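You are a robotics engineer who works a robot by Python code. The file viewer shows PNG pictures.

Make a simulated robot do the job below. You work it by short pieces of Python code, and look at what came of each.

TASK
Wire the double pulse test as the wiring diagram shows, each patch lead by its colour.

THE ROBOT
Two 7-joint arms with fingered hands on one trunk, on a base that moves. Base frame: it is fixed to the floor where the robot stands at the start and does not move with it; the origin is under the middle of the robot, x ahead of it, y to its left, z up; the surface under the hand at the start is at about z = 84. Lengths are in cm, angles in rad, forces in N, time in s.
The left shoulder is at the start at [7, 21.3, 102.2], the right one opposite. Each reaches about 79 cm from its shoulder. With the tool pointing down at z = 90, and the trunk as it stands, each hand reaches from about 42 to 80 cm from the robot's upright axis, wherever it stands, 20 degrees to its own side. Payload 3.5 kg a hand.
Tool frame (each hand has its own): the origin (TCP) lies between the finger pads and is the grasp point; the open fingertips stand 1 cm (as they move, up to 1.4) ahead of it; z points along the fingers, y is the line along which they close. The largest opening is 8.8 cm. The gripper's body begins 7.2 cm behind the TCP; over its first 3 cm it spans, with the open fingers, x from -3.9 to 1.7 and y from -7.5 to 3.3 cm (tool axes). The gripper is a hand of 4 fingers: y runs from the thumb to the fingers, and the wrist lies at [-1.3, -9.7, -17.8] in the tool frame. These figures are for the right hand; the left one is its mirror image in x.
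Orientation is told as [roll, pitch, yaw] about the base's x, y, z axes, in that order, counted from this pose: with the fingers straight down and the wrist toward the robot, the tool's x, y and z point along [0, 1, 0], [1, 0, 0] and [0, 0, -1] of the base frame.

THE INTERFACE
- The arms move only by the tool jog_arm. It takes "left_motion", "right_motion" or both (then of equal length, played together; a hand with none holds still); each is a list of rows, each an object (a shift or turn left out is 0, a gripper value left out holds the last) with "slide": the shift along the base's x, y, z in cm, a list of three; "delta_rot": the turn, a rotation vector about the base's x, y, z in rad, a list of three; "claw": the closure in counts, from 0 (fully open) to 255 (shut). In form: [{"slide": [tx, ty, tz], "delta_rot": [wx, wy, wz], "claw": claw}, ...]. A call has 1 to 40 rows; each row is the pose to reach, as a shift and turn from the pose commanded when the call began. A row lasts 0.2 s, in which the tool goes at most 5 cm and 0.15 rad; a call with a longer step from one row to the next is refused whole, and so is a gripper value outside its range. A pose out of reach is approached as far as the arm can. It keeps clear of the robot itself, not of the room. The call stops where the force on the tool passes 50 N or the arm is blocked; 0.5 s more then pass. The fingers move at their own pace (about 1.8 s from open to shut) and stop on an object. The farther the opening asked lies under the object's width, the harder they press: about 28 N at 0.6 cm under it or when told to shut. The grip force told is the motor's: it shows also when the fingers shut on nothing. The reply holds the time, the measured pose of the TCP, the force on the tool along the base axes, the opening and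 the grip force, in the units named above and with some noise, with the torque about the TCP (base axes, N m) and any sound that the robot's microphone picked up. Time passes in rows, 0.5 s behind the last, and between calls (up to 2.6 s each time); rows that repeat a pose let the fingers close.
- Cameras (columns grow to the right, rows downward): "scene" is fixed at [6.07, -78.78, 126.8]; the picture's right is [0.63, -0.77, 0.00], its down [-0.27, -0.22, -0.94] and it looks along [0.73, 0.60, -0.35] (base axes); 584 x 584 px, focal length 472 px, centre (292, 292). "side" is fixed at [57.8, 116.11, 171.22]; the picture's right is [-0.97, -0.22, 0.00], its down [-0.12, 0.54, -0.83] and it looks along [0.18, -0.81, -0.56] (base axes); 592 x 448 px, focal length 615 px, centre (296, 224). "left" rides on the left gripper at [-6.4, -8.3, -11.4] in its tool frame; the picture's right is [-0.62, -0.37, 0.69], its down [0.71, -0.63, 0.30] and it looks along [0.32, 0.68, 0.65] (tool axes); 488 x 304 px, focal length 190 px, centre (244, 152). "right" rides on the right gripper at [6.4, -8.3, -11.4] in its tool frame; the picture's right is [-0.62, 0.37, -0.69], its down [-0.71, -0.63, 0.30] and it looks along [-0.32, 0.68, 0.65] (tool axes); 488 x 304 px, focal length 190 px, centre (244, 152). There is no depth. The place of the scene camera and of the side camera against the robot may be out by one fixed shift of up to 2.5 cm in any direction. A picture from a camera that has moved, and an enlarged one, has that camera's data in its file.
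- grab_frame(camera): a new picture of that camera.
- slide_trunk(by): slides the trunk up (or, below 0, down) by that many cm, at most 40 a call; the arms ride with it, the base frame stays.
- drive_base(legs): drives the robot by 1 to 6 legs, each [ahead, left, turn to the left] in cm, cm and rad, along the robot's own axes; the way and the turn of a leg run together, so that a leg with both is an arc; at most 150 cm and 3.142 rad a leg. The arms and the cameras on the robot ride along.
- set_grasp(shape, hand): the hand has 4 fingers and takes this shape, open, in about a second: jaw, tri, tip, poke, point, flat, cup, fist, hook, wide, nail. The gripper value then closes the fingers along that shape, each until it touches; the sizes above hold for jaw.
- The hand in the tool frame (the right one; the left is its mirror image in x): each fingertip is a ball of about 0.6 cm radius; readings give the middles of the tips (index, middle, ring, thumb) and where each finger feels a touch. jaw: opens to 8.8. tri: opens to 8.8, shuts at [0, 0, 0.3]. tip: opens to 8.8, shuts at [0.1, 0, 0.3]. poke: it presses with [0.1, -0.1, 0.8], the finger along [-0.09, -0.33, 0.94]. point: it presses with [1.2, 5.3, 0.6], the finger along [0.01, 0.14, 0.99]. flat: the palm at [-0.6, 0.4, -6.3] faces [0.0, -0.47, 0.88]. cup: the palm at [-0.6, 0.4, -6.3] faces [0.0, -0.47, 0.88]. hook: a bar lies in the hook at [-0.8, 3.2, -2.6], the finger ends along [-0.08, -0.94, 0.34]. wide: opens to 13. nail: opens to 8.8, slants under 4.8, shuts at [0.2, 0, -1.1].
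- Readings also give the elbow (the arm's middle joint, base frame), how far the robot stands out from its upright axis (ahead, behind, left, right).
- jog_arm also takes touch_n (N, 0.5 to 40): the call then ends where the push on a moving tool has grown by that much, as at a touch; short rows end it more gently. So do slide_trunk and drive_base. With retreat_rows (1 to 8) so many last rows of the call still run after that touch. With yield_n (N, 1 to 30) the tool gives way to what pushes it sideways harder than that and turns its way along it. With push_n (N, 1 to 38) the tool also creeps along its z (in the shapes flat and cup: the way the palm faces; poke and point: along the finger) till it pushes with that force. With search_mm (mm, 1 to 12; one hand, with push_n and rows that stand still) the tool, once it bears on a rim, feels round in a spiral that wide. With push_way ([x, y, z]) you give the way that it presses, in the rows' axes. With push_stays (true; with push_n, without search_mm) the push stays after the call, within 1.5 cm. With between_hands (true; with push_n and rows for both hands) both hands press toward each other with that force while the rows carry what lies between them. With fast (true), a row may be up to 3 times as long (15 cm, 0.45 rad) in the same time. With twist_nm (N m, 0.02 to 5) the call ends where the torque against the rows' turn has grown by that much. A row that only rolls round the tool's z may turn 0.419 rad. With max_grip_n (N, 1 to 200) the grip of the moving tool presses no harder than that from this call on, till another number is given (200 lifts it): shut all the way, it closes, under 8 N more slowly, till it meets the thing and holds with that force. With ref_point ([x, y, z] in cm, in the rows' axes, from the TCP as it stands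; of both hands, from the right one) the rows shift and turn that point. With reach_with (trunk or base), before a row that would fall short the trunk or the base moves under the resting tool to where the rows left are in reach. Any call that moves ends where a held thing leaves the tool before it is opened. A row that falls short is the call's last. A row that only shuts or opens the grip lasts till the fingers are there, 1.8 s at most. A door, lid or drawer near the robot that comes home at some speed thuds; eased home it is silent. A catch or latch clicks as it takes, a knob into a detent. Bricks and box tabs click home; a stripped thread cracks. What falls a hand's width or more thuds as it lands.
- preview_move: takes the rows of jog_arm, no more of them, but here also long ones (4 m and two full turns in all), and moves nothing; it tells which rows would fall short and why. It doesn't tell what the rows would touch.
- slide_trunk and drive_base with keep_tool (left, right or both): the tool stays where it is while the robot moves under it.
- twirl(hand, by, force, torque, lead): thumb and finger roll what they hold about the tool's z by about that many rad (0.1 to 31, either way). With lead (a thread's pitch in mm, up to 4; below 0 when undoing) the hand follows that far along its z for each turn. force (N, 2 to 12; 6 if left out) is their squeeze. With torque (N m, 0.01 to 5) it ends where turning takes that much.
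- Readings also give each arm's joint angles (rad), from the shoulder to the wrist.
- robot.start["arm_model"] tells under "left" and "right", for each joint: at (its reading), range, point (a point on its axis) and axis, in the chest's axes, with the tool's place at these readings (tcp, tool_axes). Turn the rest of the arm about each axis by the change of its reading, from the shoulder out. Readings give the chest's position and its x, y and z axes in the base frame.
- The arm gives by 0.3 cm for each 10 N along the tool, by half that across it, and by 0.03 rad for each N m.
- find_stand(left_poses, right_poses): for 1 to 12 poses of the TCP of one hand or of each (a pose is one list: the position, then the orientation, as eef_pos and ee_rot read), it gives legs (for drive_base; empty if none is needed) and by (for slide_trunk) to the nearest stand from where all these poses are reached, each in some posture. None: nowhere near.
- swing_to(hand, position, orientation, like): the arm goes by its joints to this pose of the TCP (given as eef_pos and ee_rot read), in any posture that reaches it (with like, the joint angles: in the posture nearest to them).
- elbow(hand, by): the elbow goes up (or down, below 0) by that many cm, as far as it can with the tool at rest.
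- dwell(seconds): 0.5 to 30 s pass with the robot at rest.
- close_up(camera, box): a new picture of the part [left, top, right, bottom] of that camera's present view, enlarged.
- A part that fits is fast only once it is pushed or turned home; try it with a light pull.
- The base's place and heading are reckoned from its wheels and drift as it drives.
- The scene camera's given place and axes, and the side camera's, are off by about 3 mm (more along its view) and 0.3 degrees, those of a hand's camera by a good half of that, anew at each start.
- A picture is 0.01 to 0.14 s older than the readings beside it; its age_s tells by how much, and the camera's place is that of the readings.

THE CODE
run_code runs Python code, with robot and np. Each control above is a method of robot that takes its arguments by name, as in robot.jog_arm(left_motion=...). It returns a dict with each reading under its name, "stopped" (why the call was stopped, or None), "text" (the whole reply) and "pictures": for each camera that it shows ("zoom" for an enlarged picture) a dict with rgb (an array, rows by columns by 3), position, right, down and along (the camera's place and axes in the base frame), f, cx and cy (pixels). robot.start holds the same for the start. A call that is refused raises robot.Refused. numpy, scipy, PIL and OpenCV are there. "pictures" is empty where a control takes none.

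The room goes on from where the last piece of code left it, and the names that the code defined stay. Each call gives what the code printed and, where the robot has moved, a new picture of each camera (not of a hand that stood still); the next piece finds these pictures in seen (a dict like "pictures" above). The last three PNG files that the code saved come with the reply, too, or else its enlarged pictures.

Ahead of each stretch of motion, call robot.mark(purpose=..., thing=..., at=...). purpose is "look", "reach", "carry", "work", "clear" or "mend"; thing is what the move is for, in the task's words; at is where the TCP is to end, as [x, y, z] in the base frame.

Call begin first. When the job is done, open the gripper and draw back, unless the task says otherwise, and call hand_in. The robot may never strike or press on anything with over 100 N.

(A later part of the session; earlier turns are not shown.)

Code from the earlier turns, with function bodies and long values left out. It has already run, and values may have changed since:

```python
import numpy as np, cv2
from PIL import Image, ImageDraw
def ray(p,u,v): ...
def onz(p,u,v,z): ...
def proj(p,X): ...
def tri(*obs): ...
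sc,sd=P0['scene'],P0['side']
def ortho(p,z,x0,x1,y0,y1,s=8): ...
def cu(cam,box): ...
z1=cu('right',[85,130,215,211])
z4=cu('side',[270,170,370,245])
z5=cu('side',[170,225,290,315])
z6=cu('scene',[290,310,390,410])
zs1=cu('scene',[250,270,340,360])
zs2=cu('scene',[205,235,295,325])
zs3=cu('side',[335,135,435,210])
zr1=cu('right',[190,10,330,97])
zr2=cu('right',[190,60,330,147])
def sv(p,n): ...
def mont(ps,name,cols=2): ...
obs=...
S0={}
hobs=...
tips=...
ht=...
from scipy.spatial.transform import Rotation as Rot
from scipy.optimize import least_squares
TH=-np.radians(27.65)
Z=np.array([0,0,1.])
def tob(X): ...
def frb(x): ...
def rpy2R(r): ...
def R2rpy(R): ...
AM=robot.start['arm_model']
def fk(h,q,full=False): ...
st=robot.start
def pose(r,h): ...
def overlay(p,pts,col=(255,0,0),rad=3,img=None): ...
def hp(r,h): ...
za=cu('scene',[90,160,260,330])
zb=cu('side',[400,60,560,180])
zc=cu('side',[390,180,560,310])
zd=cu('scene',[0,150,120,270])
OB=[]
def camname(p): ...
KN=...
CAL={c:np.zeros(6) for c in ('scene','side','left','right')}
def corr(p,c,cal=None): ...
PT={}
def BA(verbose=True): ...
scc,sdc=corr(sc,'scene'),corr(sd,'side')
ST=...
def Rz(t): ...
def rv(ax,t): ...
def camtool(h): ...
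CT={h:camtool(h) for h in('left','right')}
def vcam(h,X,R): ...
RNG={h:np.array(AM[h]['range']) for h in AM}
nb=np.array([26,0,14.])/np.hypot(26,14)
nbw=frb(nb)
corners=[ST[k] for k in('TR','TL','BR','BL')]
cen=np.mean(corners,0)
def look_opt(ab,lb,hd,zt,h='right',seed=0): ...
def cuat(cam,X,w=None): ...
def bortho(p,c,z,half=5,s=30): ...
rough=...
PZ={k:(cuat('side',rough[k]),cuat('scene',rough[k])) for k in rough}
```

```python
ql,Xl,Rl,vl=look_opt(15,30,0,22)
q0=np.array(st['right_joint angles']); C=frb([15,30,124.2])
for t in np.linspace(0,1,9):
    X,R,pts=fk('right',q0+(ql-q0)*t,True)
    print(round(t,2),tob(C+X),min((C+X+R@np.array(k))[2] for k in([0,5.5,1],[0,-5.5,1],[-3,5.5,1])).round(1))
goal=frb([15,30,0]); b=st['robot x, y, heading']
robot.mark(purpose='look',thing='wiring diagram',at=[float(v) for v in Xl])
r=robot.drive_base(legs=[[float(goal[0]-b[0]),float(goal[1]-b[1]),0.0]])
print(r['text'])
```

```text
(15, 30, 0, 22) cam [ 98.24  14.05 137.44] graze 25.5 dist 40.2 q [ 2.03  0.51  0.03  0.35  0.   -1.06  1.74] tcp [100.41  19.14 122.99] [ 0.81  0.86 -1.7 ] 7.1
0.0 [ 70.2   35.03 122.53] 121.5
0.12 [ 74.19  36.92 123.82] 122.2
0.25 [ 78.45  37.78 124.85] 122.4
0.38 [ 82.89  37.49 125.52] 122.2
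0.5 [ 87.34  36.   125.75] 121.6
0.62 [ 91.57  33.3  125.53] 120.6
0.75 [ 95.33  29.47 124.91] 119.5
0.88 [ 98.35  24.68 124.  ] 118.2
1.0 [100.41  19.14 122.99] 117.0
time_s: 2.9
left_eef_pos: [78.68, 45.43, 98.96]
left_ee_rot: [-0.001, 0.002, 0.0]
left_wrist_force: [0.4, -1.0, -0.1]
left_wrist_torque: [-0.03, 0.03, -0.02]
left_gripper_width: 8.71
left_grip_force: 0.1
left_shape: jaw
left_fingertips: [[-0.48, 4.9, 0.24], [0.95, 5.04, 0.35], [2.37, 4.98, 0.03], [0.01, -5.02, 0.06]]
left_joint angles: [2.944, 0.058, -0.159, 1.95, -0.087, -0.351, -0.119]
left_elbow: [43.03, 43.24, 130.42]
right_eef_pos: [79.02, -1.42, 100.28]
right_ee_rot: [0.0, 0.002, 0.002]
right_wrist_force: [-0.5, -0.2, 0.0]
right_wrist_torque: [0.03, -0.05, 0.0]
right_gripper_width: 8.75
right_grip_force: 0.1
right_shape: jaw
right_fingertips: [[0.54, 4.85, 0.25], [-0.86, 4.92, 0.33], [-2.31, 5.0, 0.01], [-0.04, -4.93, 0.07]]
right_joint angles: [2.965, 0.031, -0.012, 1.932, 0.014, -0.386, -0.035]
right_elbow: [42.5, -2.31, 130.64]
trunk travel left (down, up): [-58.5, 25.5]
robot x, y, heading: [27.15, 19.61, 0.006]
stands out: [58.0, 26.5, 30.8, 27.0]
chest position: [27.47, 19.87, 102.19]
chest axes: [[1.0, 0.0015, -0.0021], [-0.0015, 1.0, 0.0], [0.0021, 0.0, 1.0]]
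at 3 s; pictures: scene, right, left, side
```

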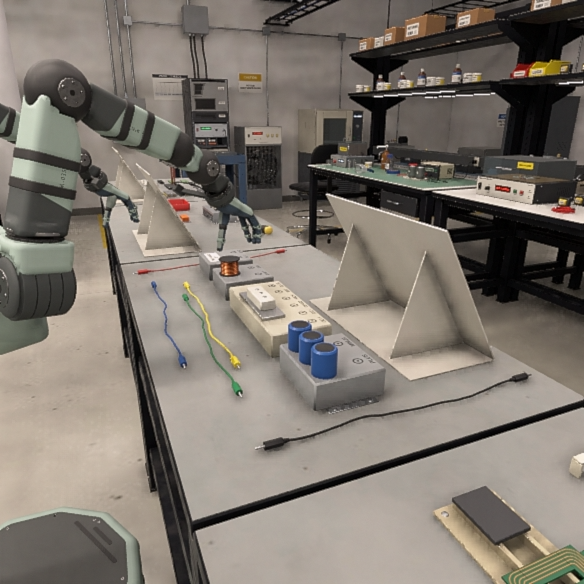

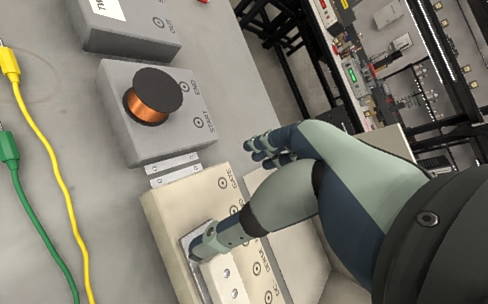

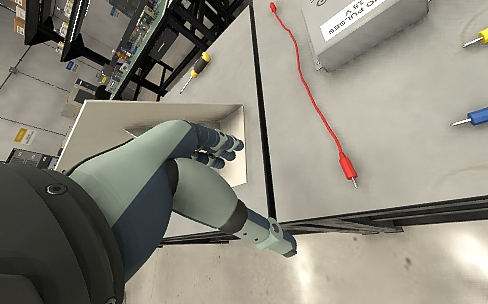

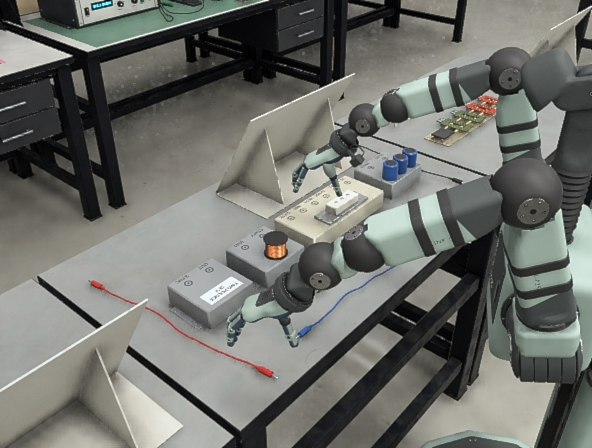

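```python
S={k:PT[k].copy() for k in S0}
cal1={k:cuat('right',S[k]) for k in ('OUT','END','START','GATE','HIGH','SENSE')}
cal1.update({k:cuat('right',rough[k]) for k in ('yL','gL')})
cal1l={k:cuat('left',rough[k]) for k in ('rN','rF','bL','yL')}
r1=r
r=robot.slide_trunk(by=22)
print(r['chest position'])
r=robot.swing_to(hand='right',position=[float(v) for v in Xl],orientation=[float(v) for v in R2rpy(Rl)],like=[float(v) for v in ql])
print(r['text'])
```

```text
[27.69, 19.83, 123.9]
time_s: 9.1
left_eef_pos: [78.67, 45.23, 120.85]
left_ee_rot: [-0.001, 0.002, 0.0]
left_wrist_force: [-0.6, -1.1, -0.1]
left_wrist_torque: [-0.02, -0.02, 0.02]
left_gripper_width: 8.71
left_grip_force: 0.1
left_shape: jaw
left_fingertips: [[-0.48, 4.9, 0.24], [0.95, 5.04, 0.35], [2.37, 4.98, 0.03], [0.01, -5.02, 0.06]]
left_joint angles: [2.948, 0.056, -0.162, 1.957, -0.089, -0.346, -0.119]
left_elbow: [42.59, 43.56, 152.4]
right_eef_pos: [98.16, -29.88, 122.8]
right_ee_rot: [0.809, 0.857, -1.7]
right_wrist_force: [-0.3, 0.3, 0.2]
right_wrist_torque: [0.02, 0.01, 0.02]
right_gripper_width: 8.75
right_grip_force: 0.1
right_shape: jaw
right_fingertips: [[0.54, 4.85, 0.25], [-0.86, 4.92, 0.33], [-2.31, 5.0, 0.01], [-0.04, -4.93, 0.07]]
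right_joint angles: [2.077, 0.525, 0.079, 0.415, 0.133, -1.028, 1.611]
right_elbow: [57.88, -16.1, 134.36]
trunk travel left (down, up): [-80.5, 3.5]
robot x, y, heading: [27.15, 19.61, 0.006]
stands out: [72.4, 26.5, 30.7, 56.0]
chest position: [27.64, 19.62, 124.39]
chest axes: [[1.0, 0.0015, -0.0031], [-0.0015, 1.0, 0.0008], [0.0031, -0.0008, 1.0]]
at 9 s; pictures: scene, right, left, side, 064_zoom.png, 066_zoom.png, 068_zoom.png
```

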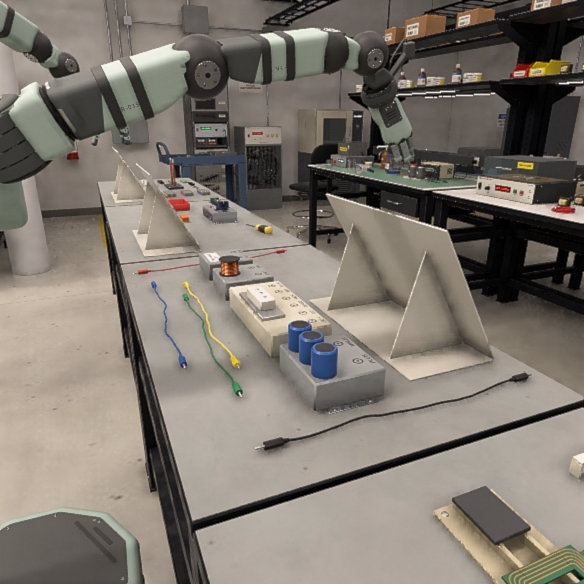

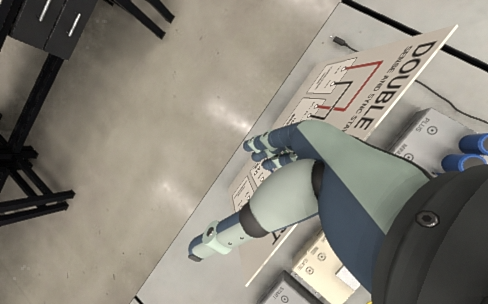

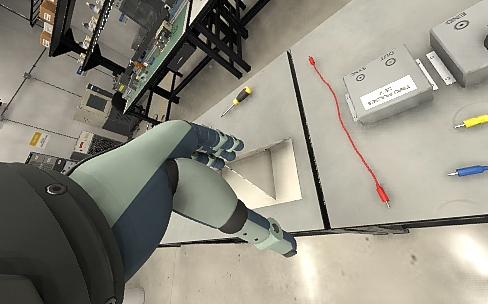

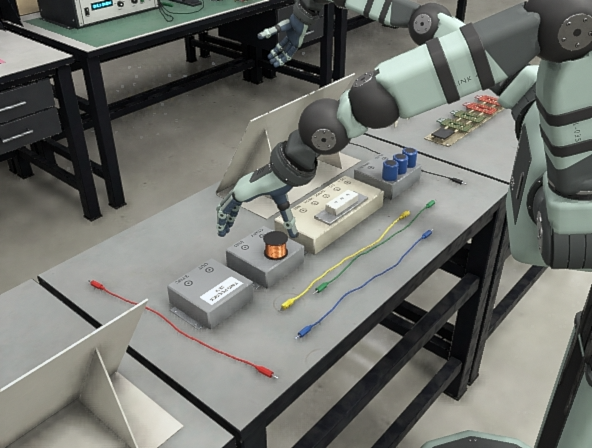

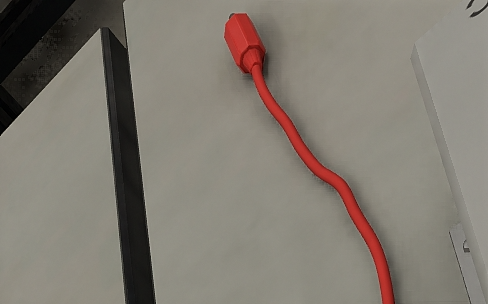

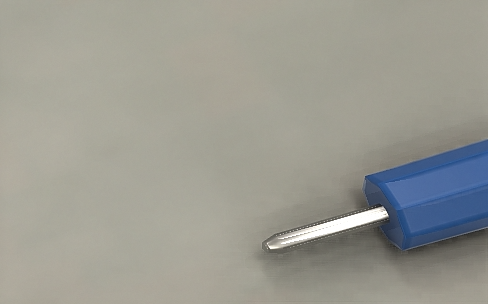

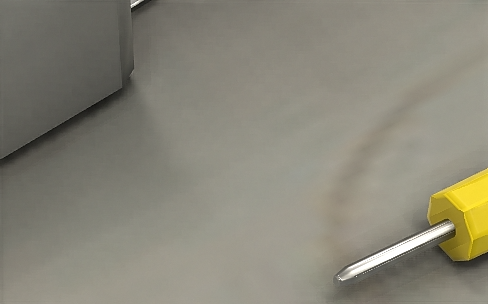

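```python
def board_mosaic(cam='right',s=24):
    p=corr(robot.grab_frame(camera=cam)['pictures'][cam],cam)
    TRb,TLb,BRb,BLb=[tob(ST[k]) for k in('TR','TL','BR','BL')]
    ll=np.arange(-10,36,1/s); tt=np.arange(-1,32,1/s)
    T,Lg=np.meshgrid(tt,ll,indexing='ij')
    top=np.array([92.7,110.5]); bot=np.array([107.8,84.2]); d=(bot-top)/np.linalg.norm(bot-top)
    W=frb(np.stack([top[0]+d[0]*T,Lg,top[1]+d[1]*T],-1))
    uv=proj(p,W); out=cv2.remap(p['rgb'],uv[...,0].astype(np.float32),uv[...,1].astype(np.float32),cv2.INTER_CUBIC)
    w,h=81,50.5
    for u0 in np.arange(0,488,w-5):
        for v0 in np.arange(0,304,h-5):
            u1=min(u0,488-w);v1=min(v0,304-h)
            m=(uv[...,0]>u1+1)&(uv[...,0]<u1+w-1)&(uv[...,1]>v1+1)&(uv[...,1]<v1+h-1)
            if m.sum()<300: continue
            z=corr(cu(cam,[u1,v1,u1+w,v1+h]),cam); q=proj(z,W).astype(np.float32)
            im=cv2.remap(z['rgb'],q[...,0],q[...,1],cv2.INTER_CUBIC); out[m]=im[m]
    return out,p
d1,pd1=board_mosaic(); Image.fromarray(d1).save('d1.png')
mask_src=seen['right']['rgb']
occ={'right':np.array([[240,140],[300,115],[335,122],[430,172],[488,158],[488,304],[365,304],[325,250],[315,215],[270,238],[195,265],[185,245],[240,205],[265,172],[245,160]],np.int32)}
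occ['left']=occ['right']*[-1,1]+[488,0]
def occd(h,uv): return np.array([cv2.pointPolygonTest(occ[h].astype(np.float32),(float(u),float(v)),True) for u,v in uv])
grid=np.array([(1-a)*((1-b)*ST['TR']+b*ST['TL'])+a*((1-b)*ST['BR']+b*ST['BL']) for a in np.linspace(0.15,0.95,4) for b in np.linspace(0.03,0.97,7)])
qn=np.array(r['right_joint angles']); Cn=np.array(r['chest position']); Rc=np.array(r['chest axes']).T
def ev(q):
    X,R,pts=fk('right',q,True); X=Cn+Rc@X; R=Rc@R; return X,R,Cn+pts@Rc.T,vcam('right',X,R)
def res(q):
    X,R,pts,v=ev(q); d=v['position']-cen; dist=np.linalg.norm(d); g=(d@nbw)/dist
    uv=proj(v,grid)
    r_=[(0.8-g)*10,dist/60]+list(np.maximum(0,np.abs(uv[:,0]-244)-230)/10)+list(np.maximum(0,np.abs(uv[:,1]-152)-140)/10)+list(np.maximum(0,occd('right',uv)+8)/6)
    r_+=[max(0,116.5-(X+R@np.array(t))[2]) for t in([0,5.5,1],[0,-5.5,1],[-3,5.5,1])]+[max(0,122-p[2]) for p in pts[3:]]
    return np.array(r_+list((q-qn)*1.2))
lo,hi=RNG['right'][:,0]+0.1,RNG['right'][:,1]-0.1; lo[3]=0.35
rng=np.random.default_rng(1); sols=[]
for k in range(24):
    s=least_squares(res,np.clip(qn+rng.normal(0,1,7)*[.1,.1,.4,.1,.5,.5,.6],lo+.01,hi-.01),bounds=(lo,hi),max_nfev=80); sols.append(s)
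sols.sort(key=lambda s:s.cost)
for s in sols[:6]:
    X,R,pts,v=ev(s.x); d=v['position']-cen
    print(round(s.cost,1),s.x,tob(X),tob(v['position']),np.degrees(np.arcsin(d@nbw/np.linalg.norm(d))).round(1),occd('right',proj(v,grid)).max().round(),proj(v,np.array(corners)).round().tolist())
```

```text
8.7 [ 2.11  0.42 -0.36  0.43 -0.11 -1.41  1.99] [ 94.24  14.06 120.95] [ 97.08  13.07 136.13] 23.7 -5.0 [[298.0, 45.0], [162.0, 331.0], [208.0, 74.0], [129.0, 215.0]]
8.7 [ 2.13  0.43 -0.13  0.45  0.26 -1.41  1.53] [ 93.45  17.48 121.4 ] [ 96.68  14.91 136.31] 23.1 -7.0 [[345.0, 22.0], [159.0, 266.0], [241.0, 43.0], [143.0, 166.0]]
8.9 [ 2.15  0.48 -0.36  0.47 -0.03 -1.37  1.58] [ 93.53  11.43 120.88] [ 96.58  11.79 136.05] 22.9 -7.0 [[312.0, 85.0], [89.0, 339.0], [223.0, 86.0], [102.0, 200.0]]
9.0 [ 2.09  0.39 -0.38  0.43  0.13 -1.43  1.45] [ 93.04  13.54 120.23] [ 96.73  15.59 135.11] 22.9 -7.0 [[308.0, 84.0], [69.0, 345.0], [215.0, 87.0], [80.0, 199.0]]
10.1 [ 2.11  0.21 -0.46  0.56 -0.03 -1.29  2.02] [ 94.64  19.99 120.56] [ 96.47  21.53 135.84] 22.1 -4.0 [[305.0, 45.0], [182.0, 315.0], [218.0, 87.0], [136.0, 220.0]]
11.1 [ 2.1   0.46  0.15  0.42  0.27 -1.33  1.35] [ 94.07  24.71 122.76] [ 96.55  20.07 137.31] 22.6 4.0 [[473.0, 3.0], [203.0, 204.0], [325.0, 22.0], [199.0, 123.0]]
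at 9 s; pictures: d1.png
```

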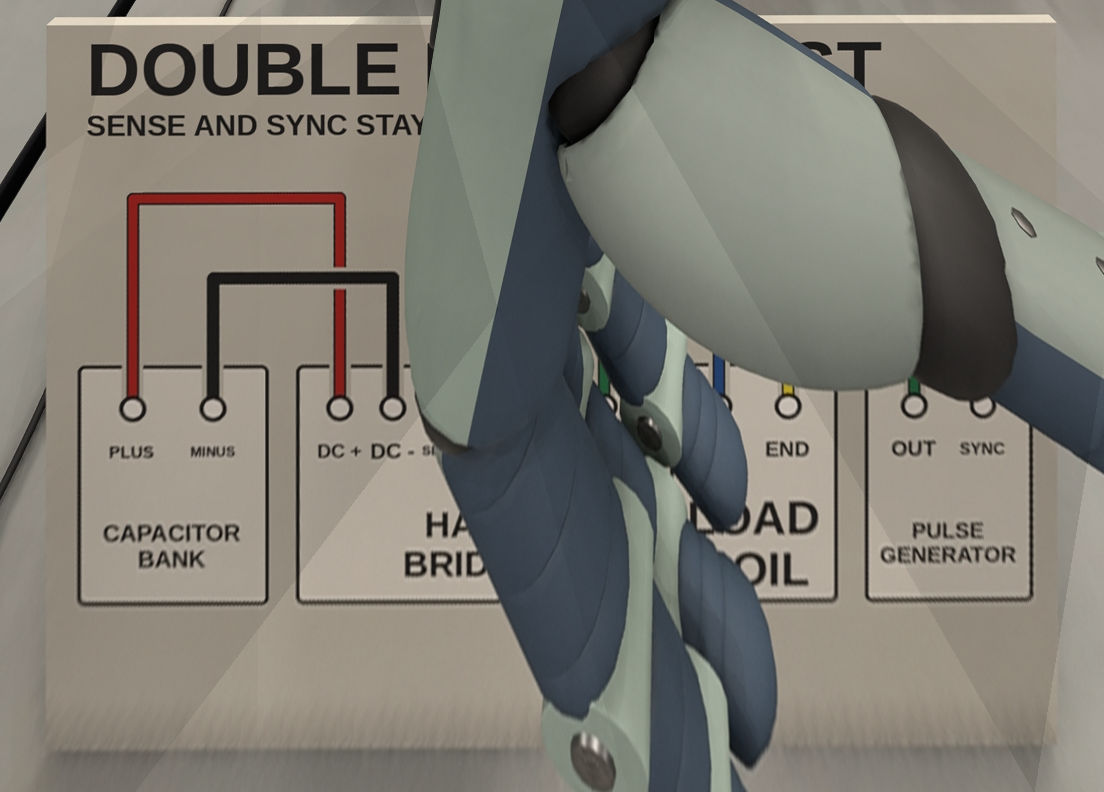

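```python
def fl(x): return [float(v) for v in x]
CMD={}
def rows_to(h,way,claws=None,step=3.5,rstep=0.12,start=None,n=None):
    """way: list of (X,R); smooth path, rows as shifts from the start pose"""
    X0,R0_=start if start is not None else pose(r,h)
    P=[np.array(X0)]+[np.array(w[0],float) for w in way]; Rs=[R0_]+[w[1] for w in way]
    d=[max(np.linalg.norm(P[i+1]-P[i])/step,Rot.from_matrix(Rs[i+1]@Rs[i].T).magnitude()/rstep,1e-3) for i in range(len(way))]
    s=np.concatenate([[0],np.cumsum(d)]); n=n or int(np.ceil(s[-1])); out=[]
    for k in range(1,n+1):
        t=s[-1]*k/n; i=min(np.searchsorted(s,t-1e-9)-1,len(way)-1); i=max(i,0); f=(t-s[i])/d[i]
        X=P[i]+(P[i+1]-P[i])*f; R=Rot.from_rotvec(Rot.from_matrix(Rs[i+1]@Rs[i].T).as_rotvec()*f).as_matrix()@Rs[i]
        row={'slide':fl(X-X0),'delta_rot':fl(Rot.from_matrix(R@R0_.T).as_rotvec())}
        if claws is not None: row['claw']=claws
        out.append(row)
    return out
X2,R2,_,_=ev(sols[1].x)
rows=rows_to('right',[(X2,R2)])
print(robot.preview_move(right_motion=rows)['text'])
robot.mark(purpose='look',thing='wiring diagram',at=fl(X2))
r=robot.jog_arm(right_motion=rows)
print(r['stopped'],r['right_eef_pos'],X2,r['right_joint angles'])
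d2,pd2=board_mosaic(); Image.fromarray(d2).save('d2.png')
```

```text
every row is in reach
right fingertips at the last pose, as now bent (base frame): [[89.3, -31.0, 118.2], [88.3, -30.2, 117.8], [87.0, -29.5, 117.8], [92.4, -24.4, 124.9]]
None [90.73, -27.56, 121.75] [ 90.89 -27.89 121.4 ] [2.206, 0.431, -0.155, 0.562, 0.236, -1.36, 1.553]
at 11 s; pictures: scene, right, side, d2.png
```

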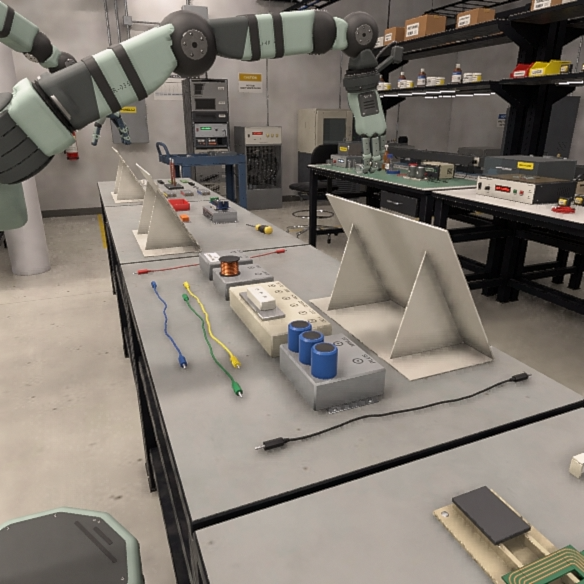

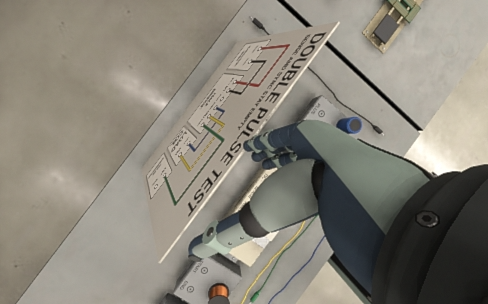

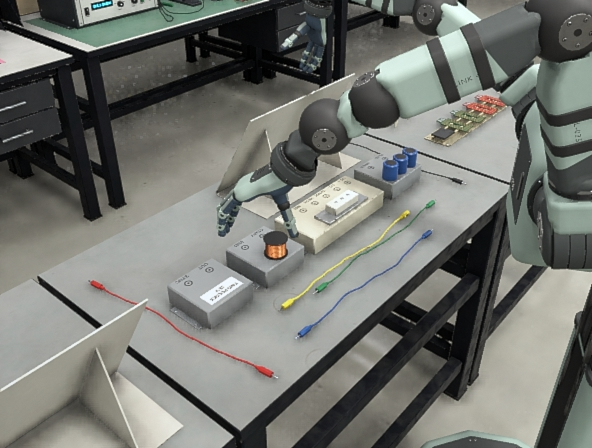

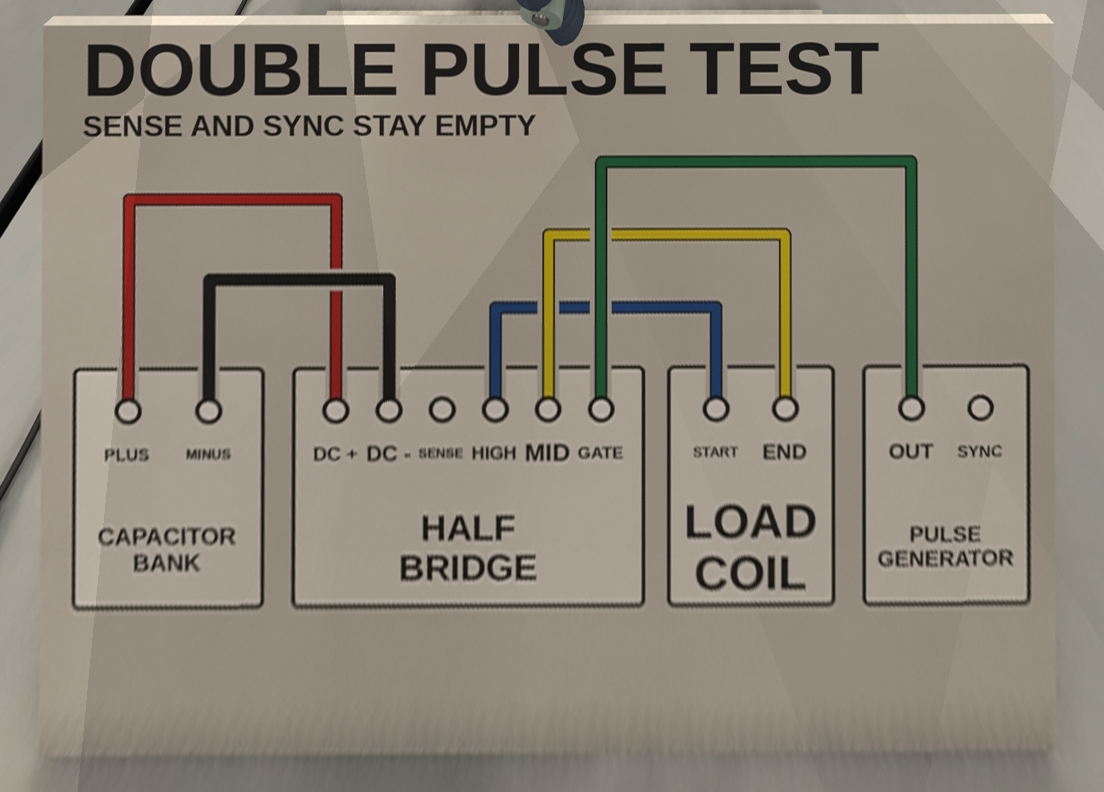

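```python
cal2={k:cuat('right',S[k]) for k in ('PLUS','START','END')}; cal2['kF']=cuat('right',rough['kF']); cal2['kN']=cuat('right',rough['kN'])
r_look=r
robot.mark(purpose='reach',thing='green patch lead',at=fl(rough['gL']))
r=robot.set_grasp(shape='tip',hand='left')
print(r['text'])
Xh,Rh=pose(r,'left')
a_=cuat('side',Xh+[-3,0,6],180); b_=cuat('scene',Xh+[-3,0,6],100)
mont([overlay(a_,hp(r,'left')),overlay(b_,hp(r,'left'))],'m1.png')
```

```text
time_s: 11.9
left_eef_pos: [78.7, 45.23, 120.85]
left_ee_rot: [-0.001, 0.002, 0.0]
left_wrist_force: [0.3, 0.6, -0.4]
left_wrist_torque: [0.0, 0.02, -0.02]
left_gripper_width: 8.31
left_grip_force: 0.0
left_shape: tip
left_fingertips: [[0.08, 4.92, 0.18], [0.6, -0.3, -3.62], [2.08, -0.7, -4.17], [0.01, -5.02, 0.06]]
left_joint angles: [2.948, 0.056, -0.162, 1.955, -0.089, -0.346, -0.119]
left_elbow: [42.62, 43.24, 152.52]
right_eef_pos: [90.77, -27.58, 121.71]
right_ee_rot: [0.262, 0.747, -2.073]
right_wrist_force: [0.7, -0.2, -0.4]
right_wrist_torque: [-0.03, -0.01, -0.01]
right_gripper_width: 8.75
right_grip_force: 0.0
right_shape: jaw
right_fingertips: [[0.54, 4.85, 0.25], [-0.86, 4.92, 0.33], [-2.31, 5.0, 0.01], [-0.04, -4.93, 0.07]]
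right_joint angles: [2.206, 0.431, -0.155, 0.562, 0.234, -1.36, 1.553]
right_elbow: [57.25, -14.26, 137.65]
trunk travel left (down, up): [-80.5, 3.5]
robot x, y, heading: [27.15, 19.61, 0.006]
stands out: [66.7, 26.5, 30.7, 53.9]
chest position: [27.66, 19.63, 124.39]
chest axes: [[1.0, 0.0014, -0.0032], [-0.0014, 1.0, 0.0008], [0.0032, -0.0008, 1.0]]
m1.png cell 592 584
at 12 s; pictures: scene, left, side, m1.png
```

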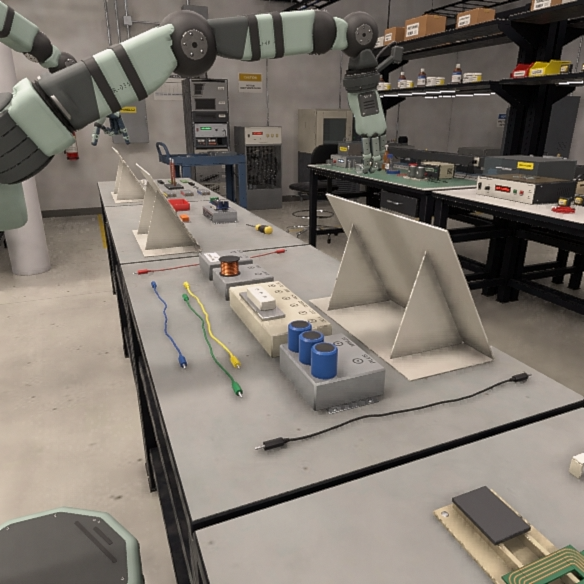

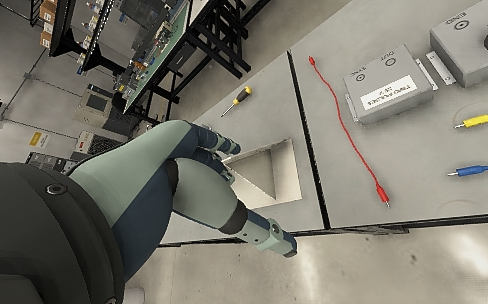

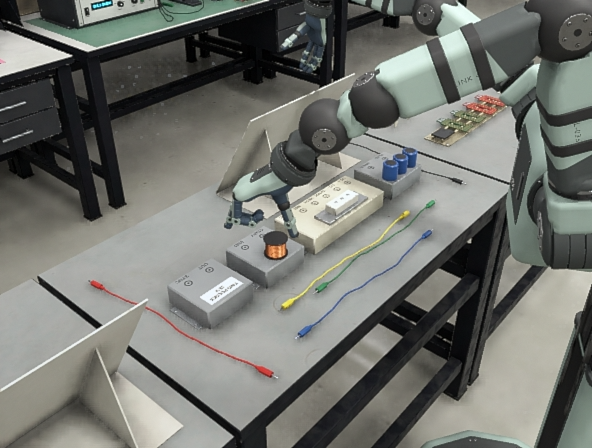

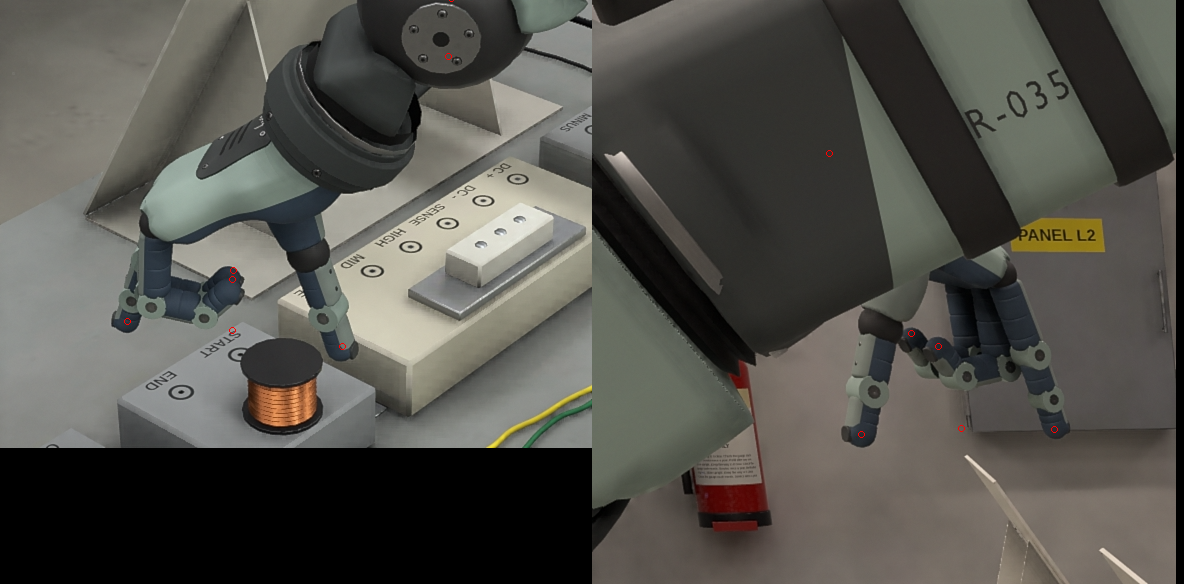

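```python
def onplane_tool(p,u,v,X,R,x):
    o,d=ray(p,u,v); o=R.T@(o-X); d=R.T@d; return o+d*(x-o[0])/d[0]
for n,(u,v,x) in dict(ringMCP=(147,218,3.2),ringPIP=(151,307,3.0),ringDIP=(205,317,2.9),ringtip=(232,283,2.1),thbase=(290,215,0.3),thMCP=(309,257,0),thIP=(323,319,0.75),thtip=(341,349,0),ring1=(300,45,1.3),ring2=(412,160,1.3),back=(190,140,1.5)).items(): print(n,onplane_tool(a_,u,v,Xh,Rh,x))
for n,(u,v,x) in dict(iMCP=(1003,270,-0.9),iPIP=(1040,355,-1.0),iDIP=(1054,399,-0.8),itip=(1055,429,0.1),thMCP=(880,323,0),thIP=(875,392,-0.75),thtip=(861,434,0),mPIP=(1003,370,0.1),mDIP=(962,375,0),mtip=(938,347,0.6)).items(): print(n,onplane_tool(b_,u-592,v,Xh,Rh,x))
c5,c4,cs1,cs2,cs3,c6=corr(z5,'side'),corr(z4,'side'),corr(zs1,'scene'),corr(zs2,'scene'),corr(zs3,'side'),corr(z6,'scene')
def pt(n,*o): X,e=tri(*o); print(n,tob(X),e); return X
pt('coil top',(c5,521,65),(cs2,745-584,150))
print('coil r',tob(onz(c5,460,68,93.4)),tob(onz(c5,582,66,93.4)))
pt('cap1',(cs3,328,165),(cs1,324,352));pt('cap2',(cs3,386,129),(cs1,400,422));pt('cap3',(cs3,443,92),(cs1,483,503))
print('cap r',tob(onz(cs3,281,172,94)),tob(onz(cs3,376,172,94)))
pt('mod1',(c4,392,194),(cs1,46,126));pt('mod3',(c4,461,149),(cs1,94,174))
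for u,v in[(329,205),(390,231),(522,141),(462,119)]: print('mod',tob(onz(c4,u,v,91.3)))
for u,v in[(261,275),(355,318),(581,163)]: print('plate',tob(onz(c4,u,v,89.5)))
for u,v in[(26,293),(264,403),(444,35)]: print('bridge',tob(onz(c4,u,v,89)))
for u,v in[(275,124),(478,229),(463,8),(205,166),(407,283),(193,437)]: print('box',tob(onz(c5,u,v,89)))
for u,v in[(113,210),(338,295),(510,181)]: print('capbox',tob(onz(cs3,u,v,89)))
print('gusset',tob(onz(scc,391,357,84.3)),tob(onz(scc,329,309,84.3)),tob(tri((scc,425,251),(sdc,327,105))[0]))
```

```text
ringMCP [ 3.2   2.56 -7.44]
ringPIP [ 3.    2.72 -2.84]
ringDIP [ 2.9   0.34 -2.6 ]
ringtip [ 2.1  -0.68 -3.98]
thbase [ 0.3  -2.83 -6.59]
thMCP [ 0.   -3.56 -4.4 ]
thIP [ 0.75 -4.34 -1.78]
thtip [ 0.   -4.96  0.23]
ring1 [  1.3   -3.65 -15.15]
ring2 [  1.3   -8.26 -10.5 ]
back [  1.5    1.06 -10.4 ]
iMCP [-0.9   2.53 -6.94]
iPIP [-1.    3.88 -3.21]
iDIP [-0.8   4.49 -1.22]
itip [0.1  4.93 0.18]
thMCP [ 0.   -3.4  -4.67]
thIP [-0.75 -4.5  -1.76]
thtip [ 0.   -5.03  0.05]
mPIP [ 0.1   2.54 -2.55]
mDIP [ 0.    0.34 -2.37]
mtip [ 0.6  -0.34 -3.6 ]
coil top [72.32 47.98 93.22] [0.07, 0.07]
coil r [73.97 50.17 93.4 ] [69.91 46.5  93.4 ]
cap1 [71.92  2.35 93.56] [0.05, 0.05]
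cap2 [71.89 -2.42 93.54] [0.01, 0.01]
cap3 [71.83 -7.29 93.55] [0.04, 0.04]
cap r [72.79  4.95 94.  ] [69.55  2.18 94.  ]
mod1 [72.13 25.94 92.06] [0.0, 0.0]
mod3 [72.12 21.14 92.03] [0.01, 0.01]
mod [74.32 27.35 91.3 ]
mod [71.16 27.31 91.3 ]
mod [71.23 17.9  91.3 ]
mod [74.29 18.09 91.3 ]
plate [74.82 31.18 89.5 ]
plate [69.9  31.18 89.5 ]
plate [69.88 15.24 89.5 ]
bridge [81.82 37.94 89.  ]
bridge [69.37 37.69 89.  ]
bridge [81.68  9.29 89.  ]
box [81.75 54.51 89.  ]
box [69.33 54.17 89.  ]
box [81.68 41.88 89.  ]
box [81.84 58.81 89.  ]
box [69.11 58.9  89.  ]
box [68.89 71.55 89.  ]
capbox [81.6   5.18 89.  ]
capbox [69.21  5.01 89.  ]
capbox [68.92 -9.42 89.  ]
gusset [90.16  0.3  84.3 ] [90.34 26.52 84.3 ] [ 95.53   0.69 103.89]
at 12 s; pictures: none, as the robot has not moved
```

```python
def find_socket(p,Xp,half=2.0,s=50):
    c=tob(Xp); im=bortho(p,c,Xp[2],half,s); g=cv2.cvtColor(im,cv2.COLOR_RGB2GRAY).astype(np.float32)
    n=int(1.15*s); yy,xx=np.mgrid[-n:n+1,-n:n+1]; rr=np.hypot(xx,yy)/s
    T=1-(((rr>0.72)&(rr<0.98))|(rr<0.2)).astype(np.float32); T=cv2.GaussianBlur(T,(0,0),2.5)
    m=cv2.matchTemplate(g,T,cv2.TM_CCOEFF_NORMED); _,mx,_,(x,y)=cv2.minMaxLoc(m)
    fx,fy=float(x),float(y)
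    if 0<x<m.shape[1]-1 and 0<y<m.shape[0]-1:
        fx+=0.5*(m[y,x-1]-m[y,x+1])/(m[y,x-1]-2*m[y,x]+m[y,x+1]); fy+=0.5*(m[y-1,x]-m[y+1,x])/(m[y-1,x]-2*m[y,x]+m[y+1,x])
    X=frb([c[0]+half-(fy+n)/s,c[1]+half-(fx+n)/s,Xp[2]])
    im=im.copy(); cv2.circle(im,(int(round(fx+n)),int(round(fy+n))),int(0.85*s),(255,0,0),1); cv2.drawMarker(im,(int(round(fx+n)),int(round(fy+n))),(0,255,0),cv2.MARKER_CROSS,8)
    return X,mx,im
ims=[]
for nm,cal in(('cal1',cal1),('cal2',cal2)):
    for k,p in cal.items():
        if k in S:
            X,mx,im=find_socket(p,S[k]); ims.append(im); print(nm,k,round(mx,2),tob(X-S[k]),'cam',tob(p['position']))
mont(ims,'m1.png',5)
ims=[bortho(cal1[k],tob(rough[k]),84.7,4,30) for k in('yL','gL')]+[bortho(cal1l[k],tob(rough[k]),84.7,4,30) for k in cal1l]+[bortho(cal2[k],tob(rough[k]),84.7,4,30) for k in('kF','kN')]
mont(ims,'m2.png',4)
```

```text
cal1 OUT 0.79 [0.02 0.13 0.  ] cam [ 60.2   37.33 111.76]
cal1 END 0.59 [0.08 0.09 0.  ] cam [ 60.2   37.33 111.76]
cal1 START 0.79 [0.12 0.06 0.  ] cam [ 60.2   37.33 111.76]
cal1 GATE 0.78 [0.14 0.02 0.  ] cam [ 60.2   37.33 111.76]
cal1 HIGH 0.32 [0.19 0.05 0.  ] cam [ 60.2   37.33 111.76]
cal1 SENSE 0.79 [ 0.18 -0.06  0.  ] cam [ 60.2   37.33 111.76]
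cal2 PLUS 0.77 [ 0.04 -0.03  0.  ] cam [ 96.2   14.98 136.69]
cal2 START 0.78 [-0.   -0.05  0.  ] cam [ 96.2   14.98 136.69]
cal2 END 0.76 [-0.03 -0.05  0.  ] cam [ 96.2   14.98 136.69]
m1.png cell 200 200
m2.png cell 240 240
at 12 s; pictures: m1.png, m2.png
```

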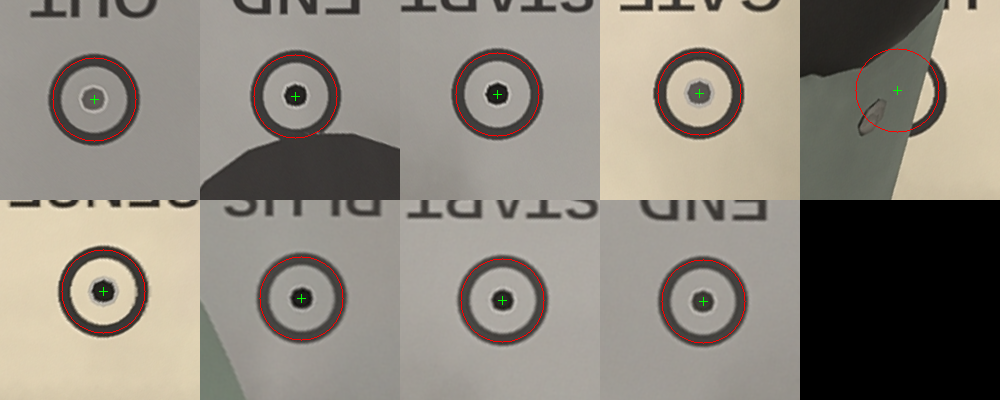

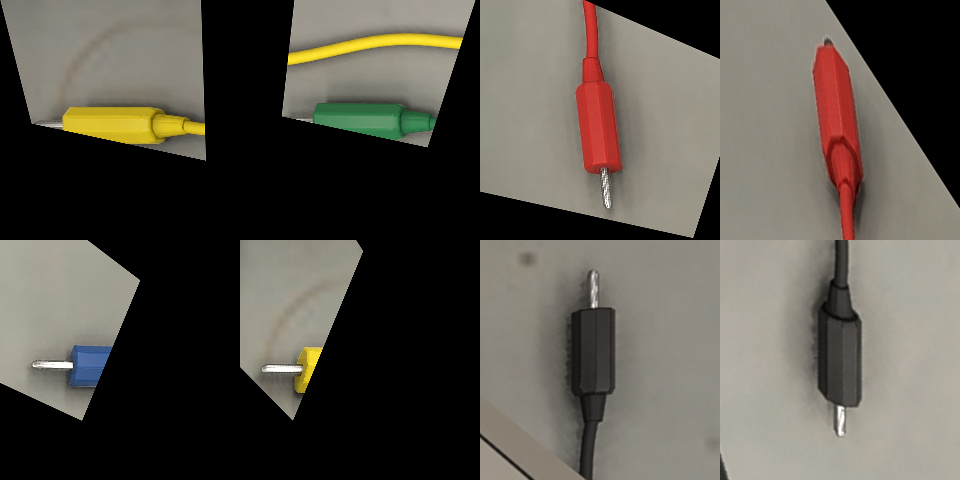

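```python
for nm,cal in(('cal1',cal1),('cal2',cal2)):
    for k,p in cal.items():
        if k in S:
            X,mx,im=find_socket(p,S[k])
            if mx>0.7:
                raw=corr(p,'right',{'right':-CAL['right']}); u,v=proj(p,X); OB.append(('right',raw,k,u,v,2.0))
BA(False); S={k:PT[k].copy() for k in S0}
print({c:(CAL[c][:3],np.degrees(CAL[c][3:])) for c in CAL}); print({k:tob(PT[k]) for k in PT})
PL=dict(pin=1.4,pr=0.16,body=2.8,w=1.2,boot=1.0)
def plug_edges(F,u,up,PL=PL):
    u=u/np.linalg.norm(u); up=up-u*(up@u); up/=np.linalg.norm(up); s=np.cross(u,up); E=[]
    rc=PL['w']/2/np.cos(np.pi/8); ang=np.pi/8+np.arange(9)*np.pi/4
    ring=lambda t,rr:[F+u*t+rr*(np.cos(a)*up+np.sin(a)*s) for a in ang]
    r0,r1=ring(0,rc),ring(-PL['body'],rc)
    E+=[r0,r1]+[[r0[i],r1[i]] for i in range(8)]+[[F,F+u*PL['pin']],ring(0,PL['pr']),ring(PL['pin']-0.2,PL['pr']),ring(-PL['body']-PL['boot'],0.27)]
    return E
def drawplug(p,F,u,up=Z,img=None,col=(255,0,255),k=2):
    im=cv2.resize(p['rgb'] if img is None else img,None,fx=k,fy=k,interpolation=cv2.INTER_CUBIC) if k!=1 else (p['rgb'] if img is None else img).copy()
    for e in plug_edges(F,u,up):
        cv2.polylines(im,[np.round(((proj(p,np.array(e))+0.0)*k)*16).astype(np.int32)],False,col,1,cv2.LINE_AA,4)
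    return im
def crop(im,p,X,k,h=150):
    u,v=(proj(p,X)*k).astype(int); big=cv2.copyMakeBorder(im,h+400,h+400,h+400,h+400,cv2.BORDER_CONSTANT)
    return big[v+400:v+400+2*h,u+400:u+400+2*h]
# tip and boot end in the 30 px/cm plan views
pk={'bL':((38,128),(196,129)),'bR':((445-240,121),(292-240,118)),'gL':((513-480,124),(671-480,126)),'gR':((926-720,117),(770-720,116)),'yL':((989-960,129),(1147-960,129)),'yR':((197,363-240),(42,363-240)),
 'rN':((372-240,455-240),(355-240,299-240)),'rF':((591-480,273-240),(607-480,428-240)),'kN':((845-720,922-720),(847-720,768-720)),'kF':((1080-960,760-720),(1085-960,915-720))}
PG={}
for k,(t,b) in pk.items():
    c=tob(rough[k]); p=PZ[k][1 if k[0]=='k' else 0]
    W=[onz(p,*proj(p,frb([c[0]+4-q[1]/30,c[1]+4-q[0]/30,84.8])),84.65) for q in(t,b)]
    u=(W[0]-W[1]); n=np.linalg.norm(u); u/=n; PG[k]=(W[0]-u*PL['pin'],u); print(k,tob(PG[k][0]),tob(u),round(n,2))
cz1=corr(z1,'right')
vs=[('bR',cz1),('yR',cz1),('yL',cal1['yL']),('gL',cal1['gL']),('rN',cal1l['rN']),('bL',cal1l['bL']),('bL',PZ['bL'][0]),('kN',PZ['kN'][1])]
mont([crop(drawplug(p,*PG[k],k=(1 if p['f']<2000 and k not in('bR','yR') else 2)),p,PG[k][0]-PG[k][1]*1.2,(1 if p['f']<2000 and k not in('bR','yR') else 2)) for k,p in vs],'m1.png',4)
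```

```text
{'scene': (array([-0.64,  0.87,  0.56]), array([-0.05,  0.14, -0.02])), 'side': (array([-0.71,  1.09,  0.72]), array([0.03, 0.05, 0.  ])), 'left': (array([0.02, 0.08, 0.04]), array([-0.11,  0.05, -0.  ])), 'right': (array([ 0.  ,  0.05, -0.08]), array([0.01, 0.12, 0.11]))}
{'DC+': array([78.91, 11.97, 89.03]), 'DC-': array([78.92, 16.58, 89.03]), 'END': array([79.06, 51.05, 89.03]), 'GATE': array([79.  , 35.01, 89.04]), 'HIGH': array([78.96, 25.78, 89.03]), 'MID': array([78.98, 30.38, 89.03]), 'MINUS': array([78.87,  0.95, 89.03]), 'OUT': array([79.13, 62.1 , 89.03]), 'PLUS': array([78.86, -6.04, 89.03]), 'SENSE': array([78.95, 21.17, 89.03]), 'START': array([79.03, 45.05, 89.03]), 'SYNC': array([79.12, 68.07, 89.04]), 'tbL': array([54.12, 62.56, 84.69]), 'tbR': array([52.83, 10.73, 84.7 ]), 'tgL': array([60.1 , 49.54, 84.69]), 'tyL': array([62.13, 58.52, 84.69]), 'tyR': array([61.89,  6.71, 84.69])}
bL [54.08 61.14 84.65] [0.01 1.   0.  ] 5.28
bR [52.99 12.   84.65] [-0.02 -1.    0.  ] 5.11
gL [60.08 48.11 84.65] [0.01 1.   0.  ] 5.28
gR [59.53 -1.04 84.65] [-0.01 -1.    0.  ] 5.21
yL [62.13 57.12 84.65] [-0.  1.  0.] 5.28
yR [61.96  7.99 84.65] [ 0. -1.  0.] 5.18
rN [51.27 72.51 84.65] [-0.99 -0.11  0.  ] 5.24
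rF [99.91 78.46 84.65] [0.99 0.1  0.  ] 5.2
kN [ 58.71 -15.31  84.65] [-1.    0.01  0.  ] 5.15
kF [107.68 -15.36  84.65] [1.   0.03 0.  ] 5.19
m1.png cell 300 300
at 12 s; pictures: m1.png
```

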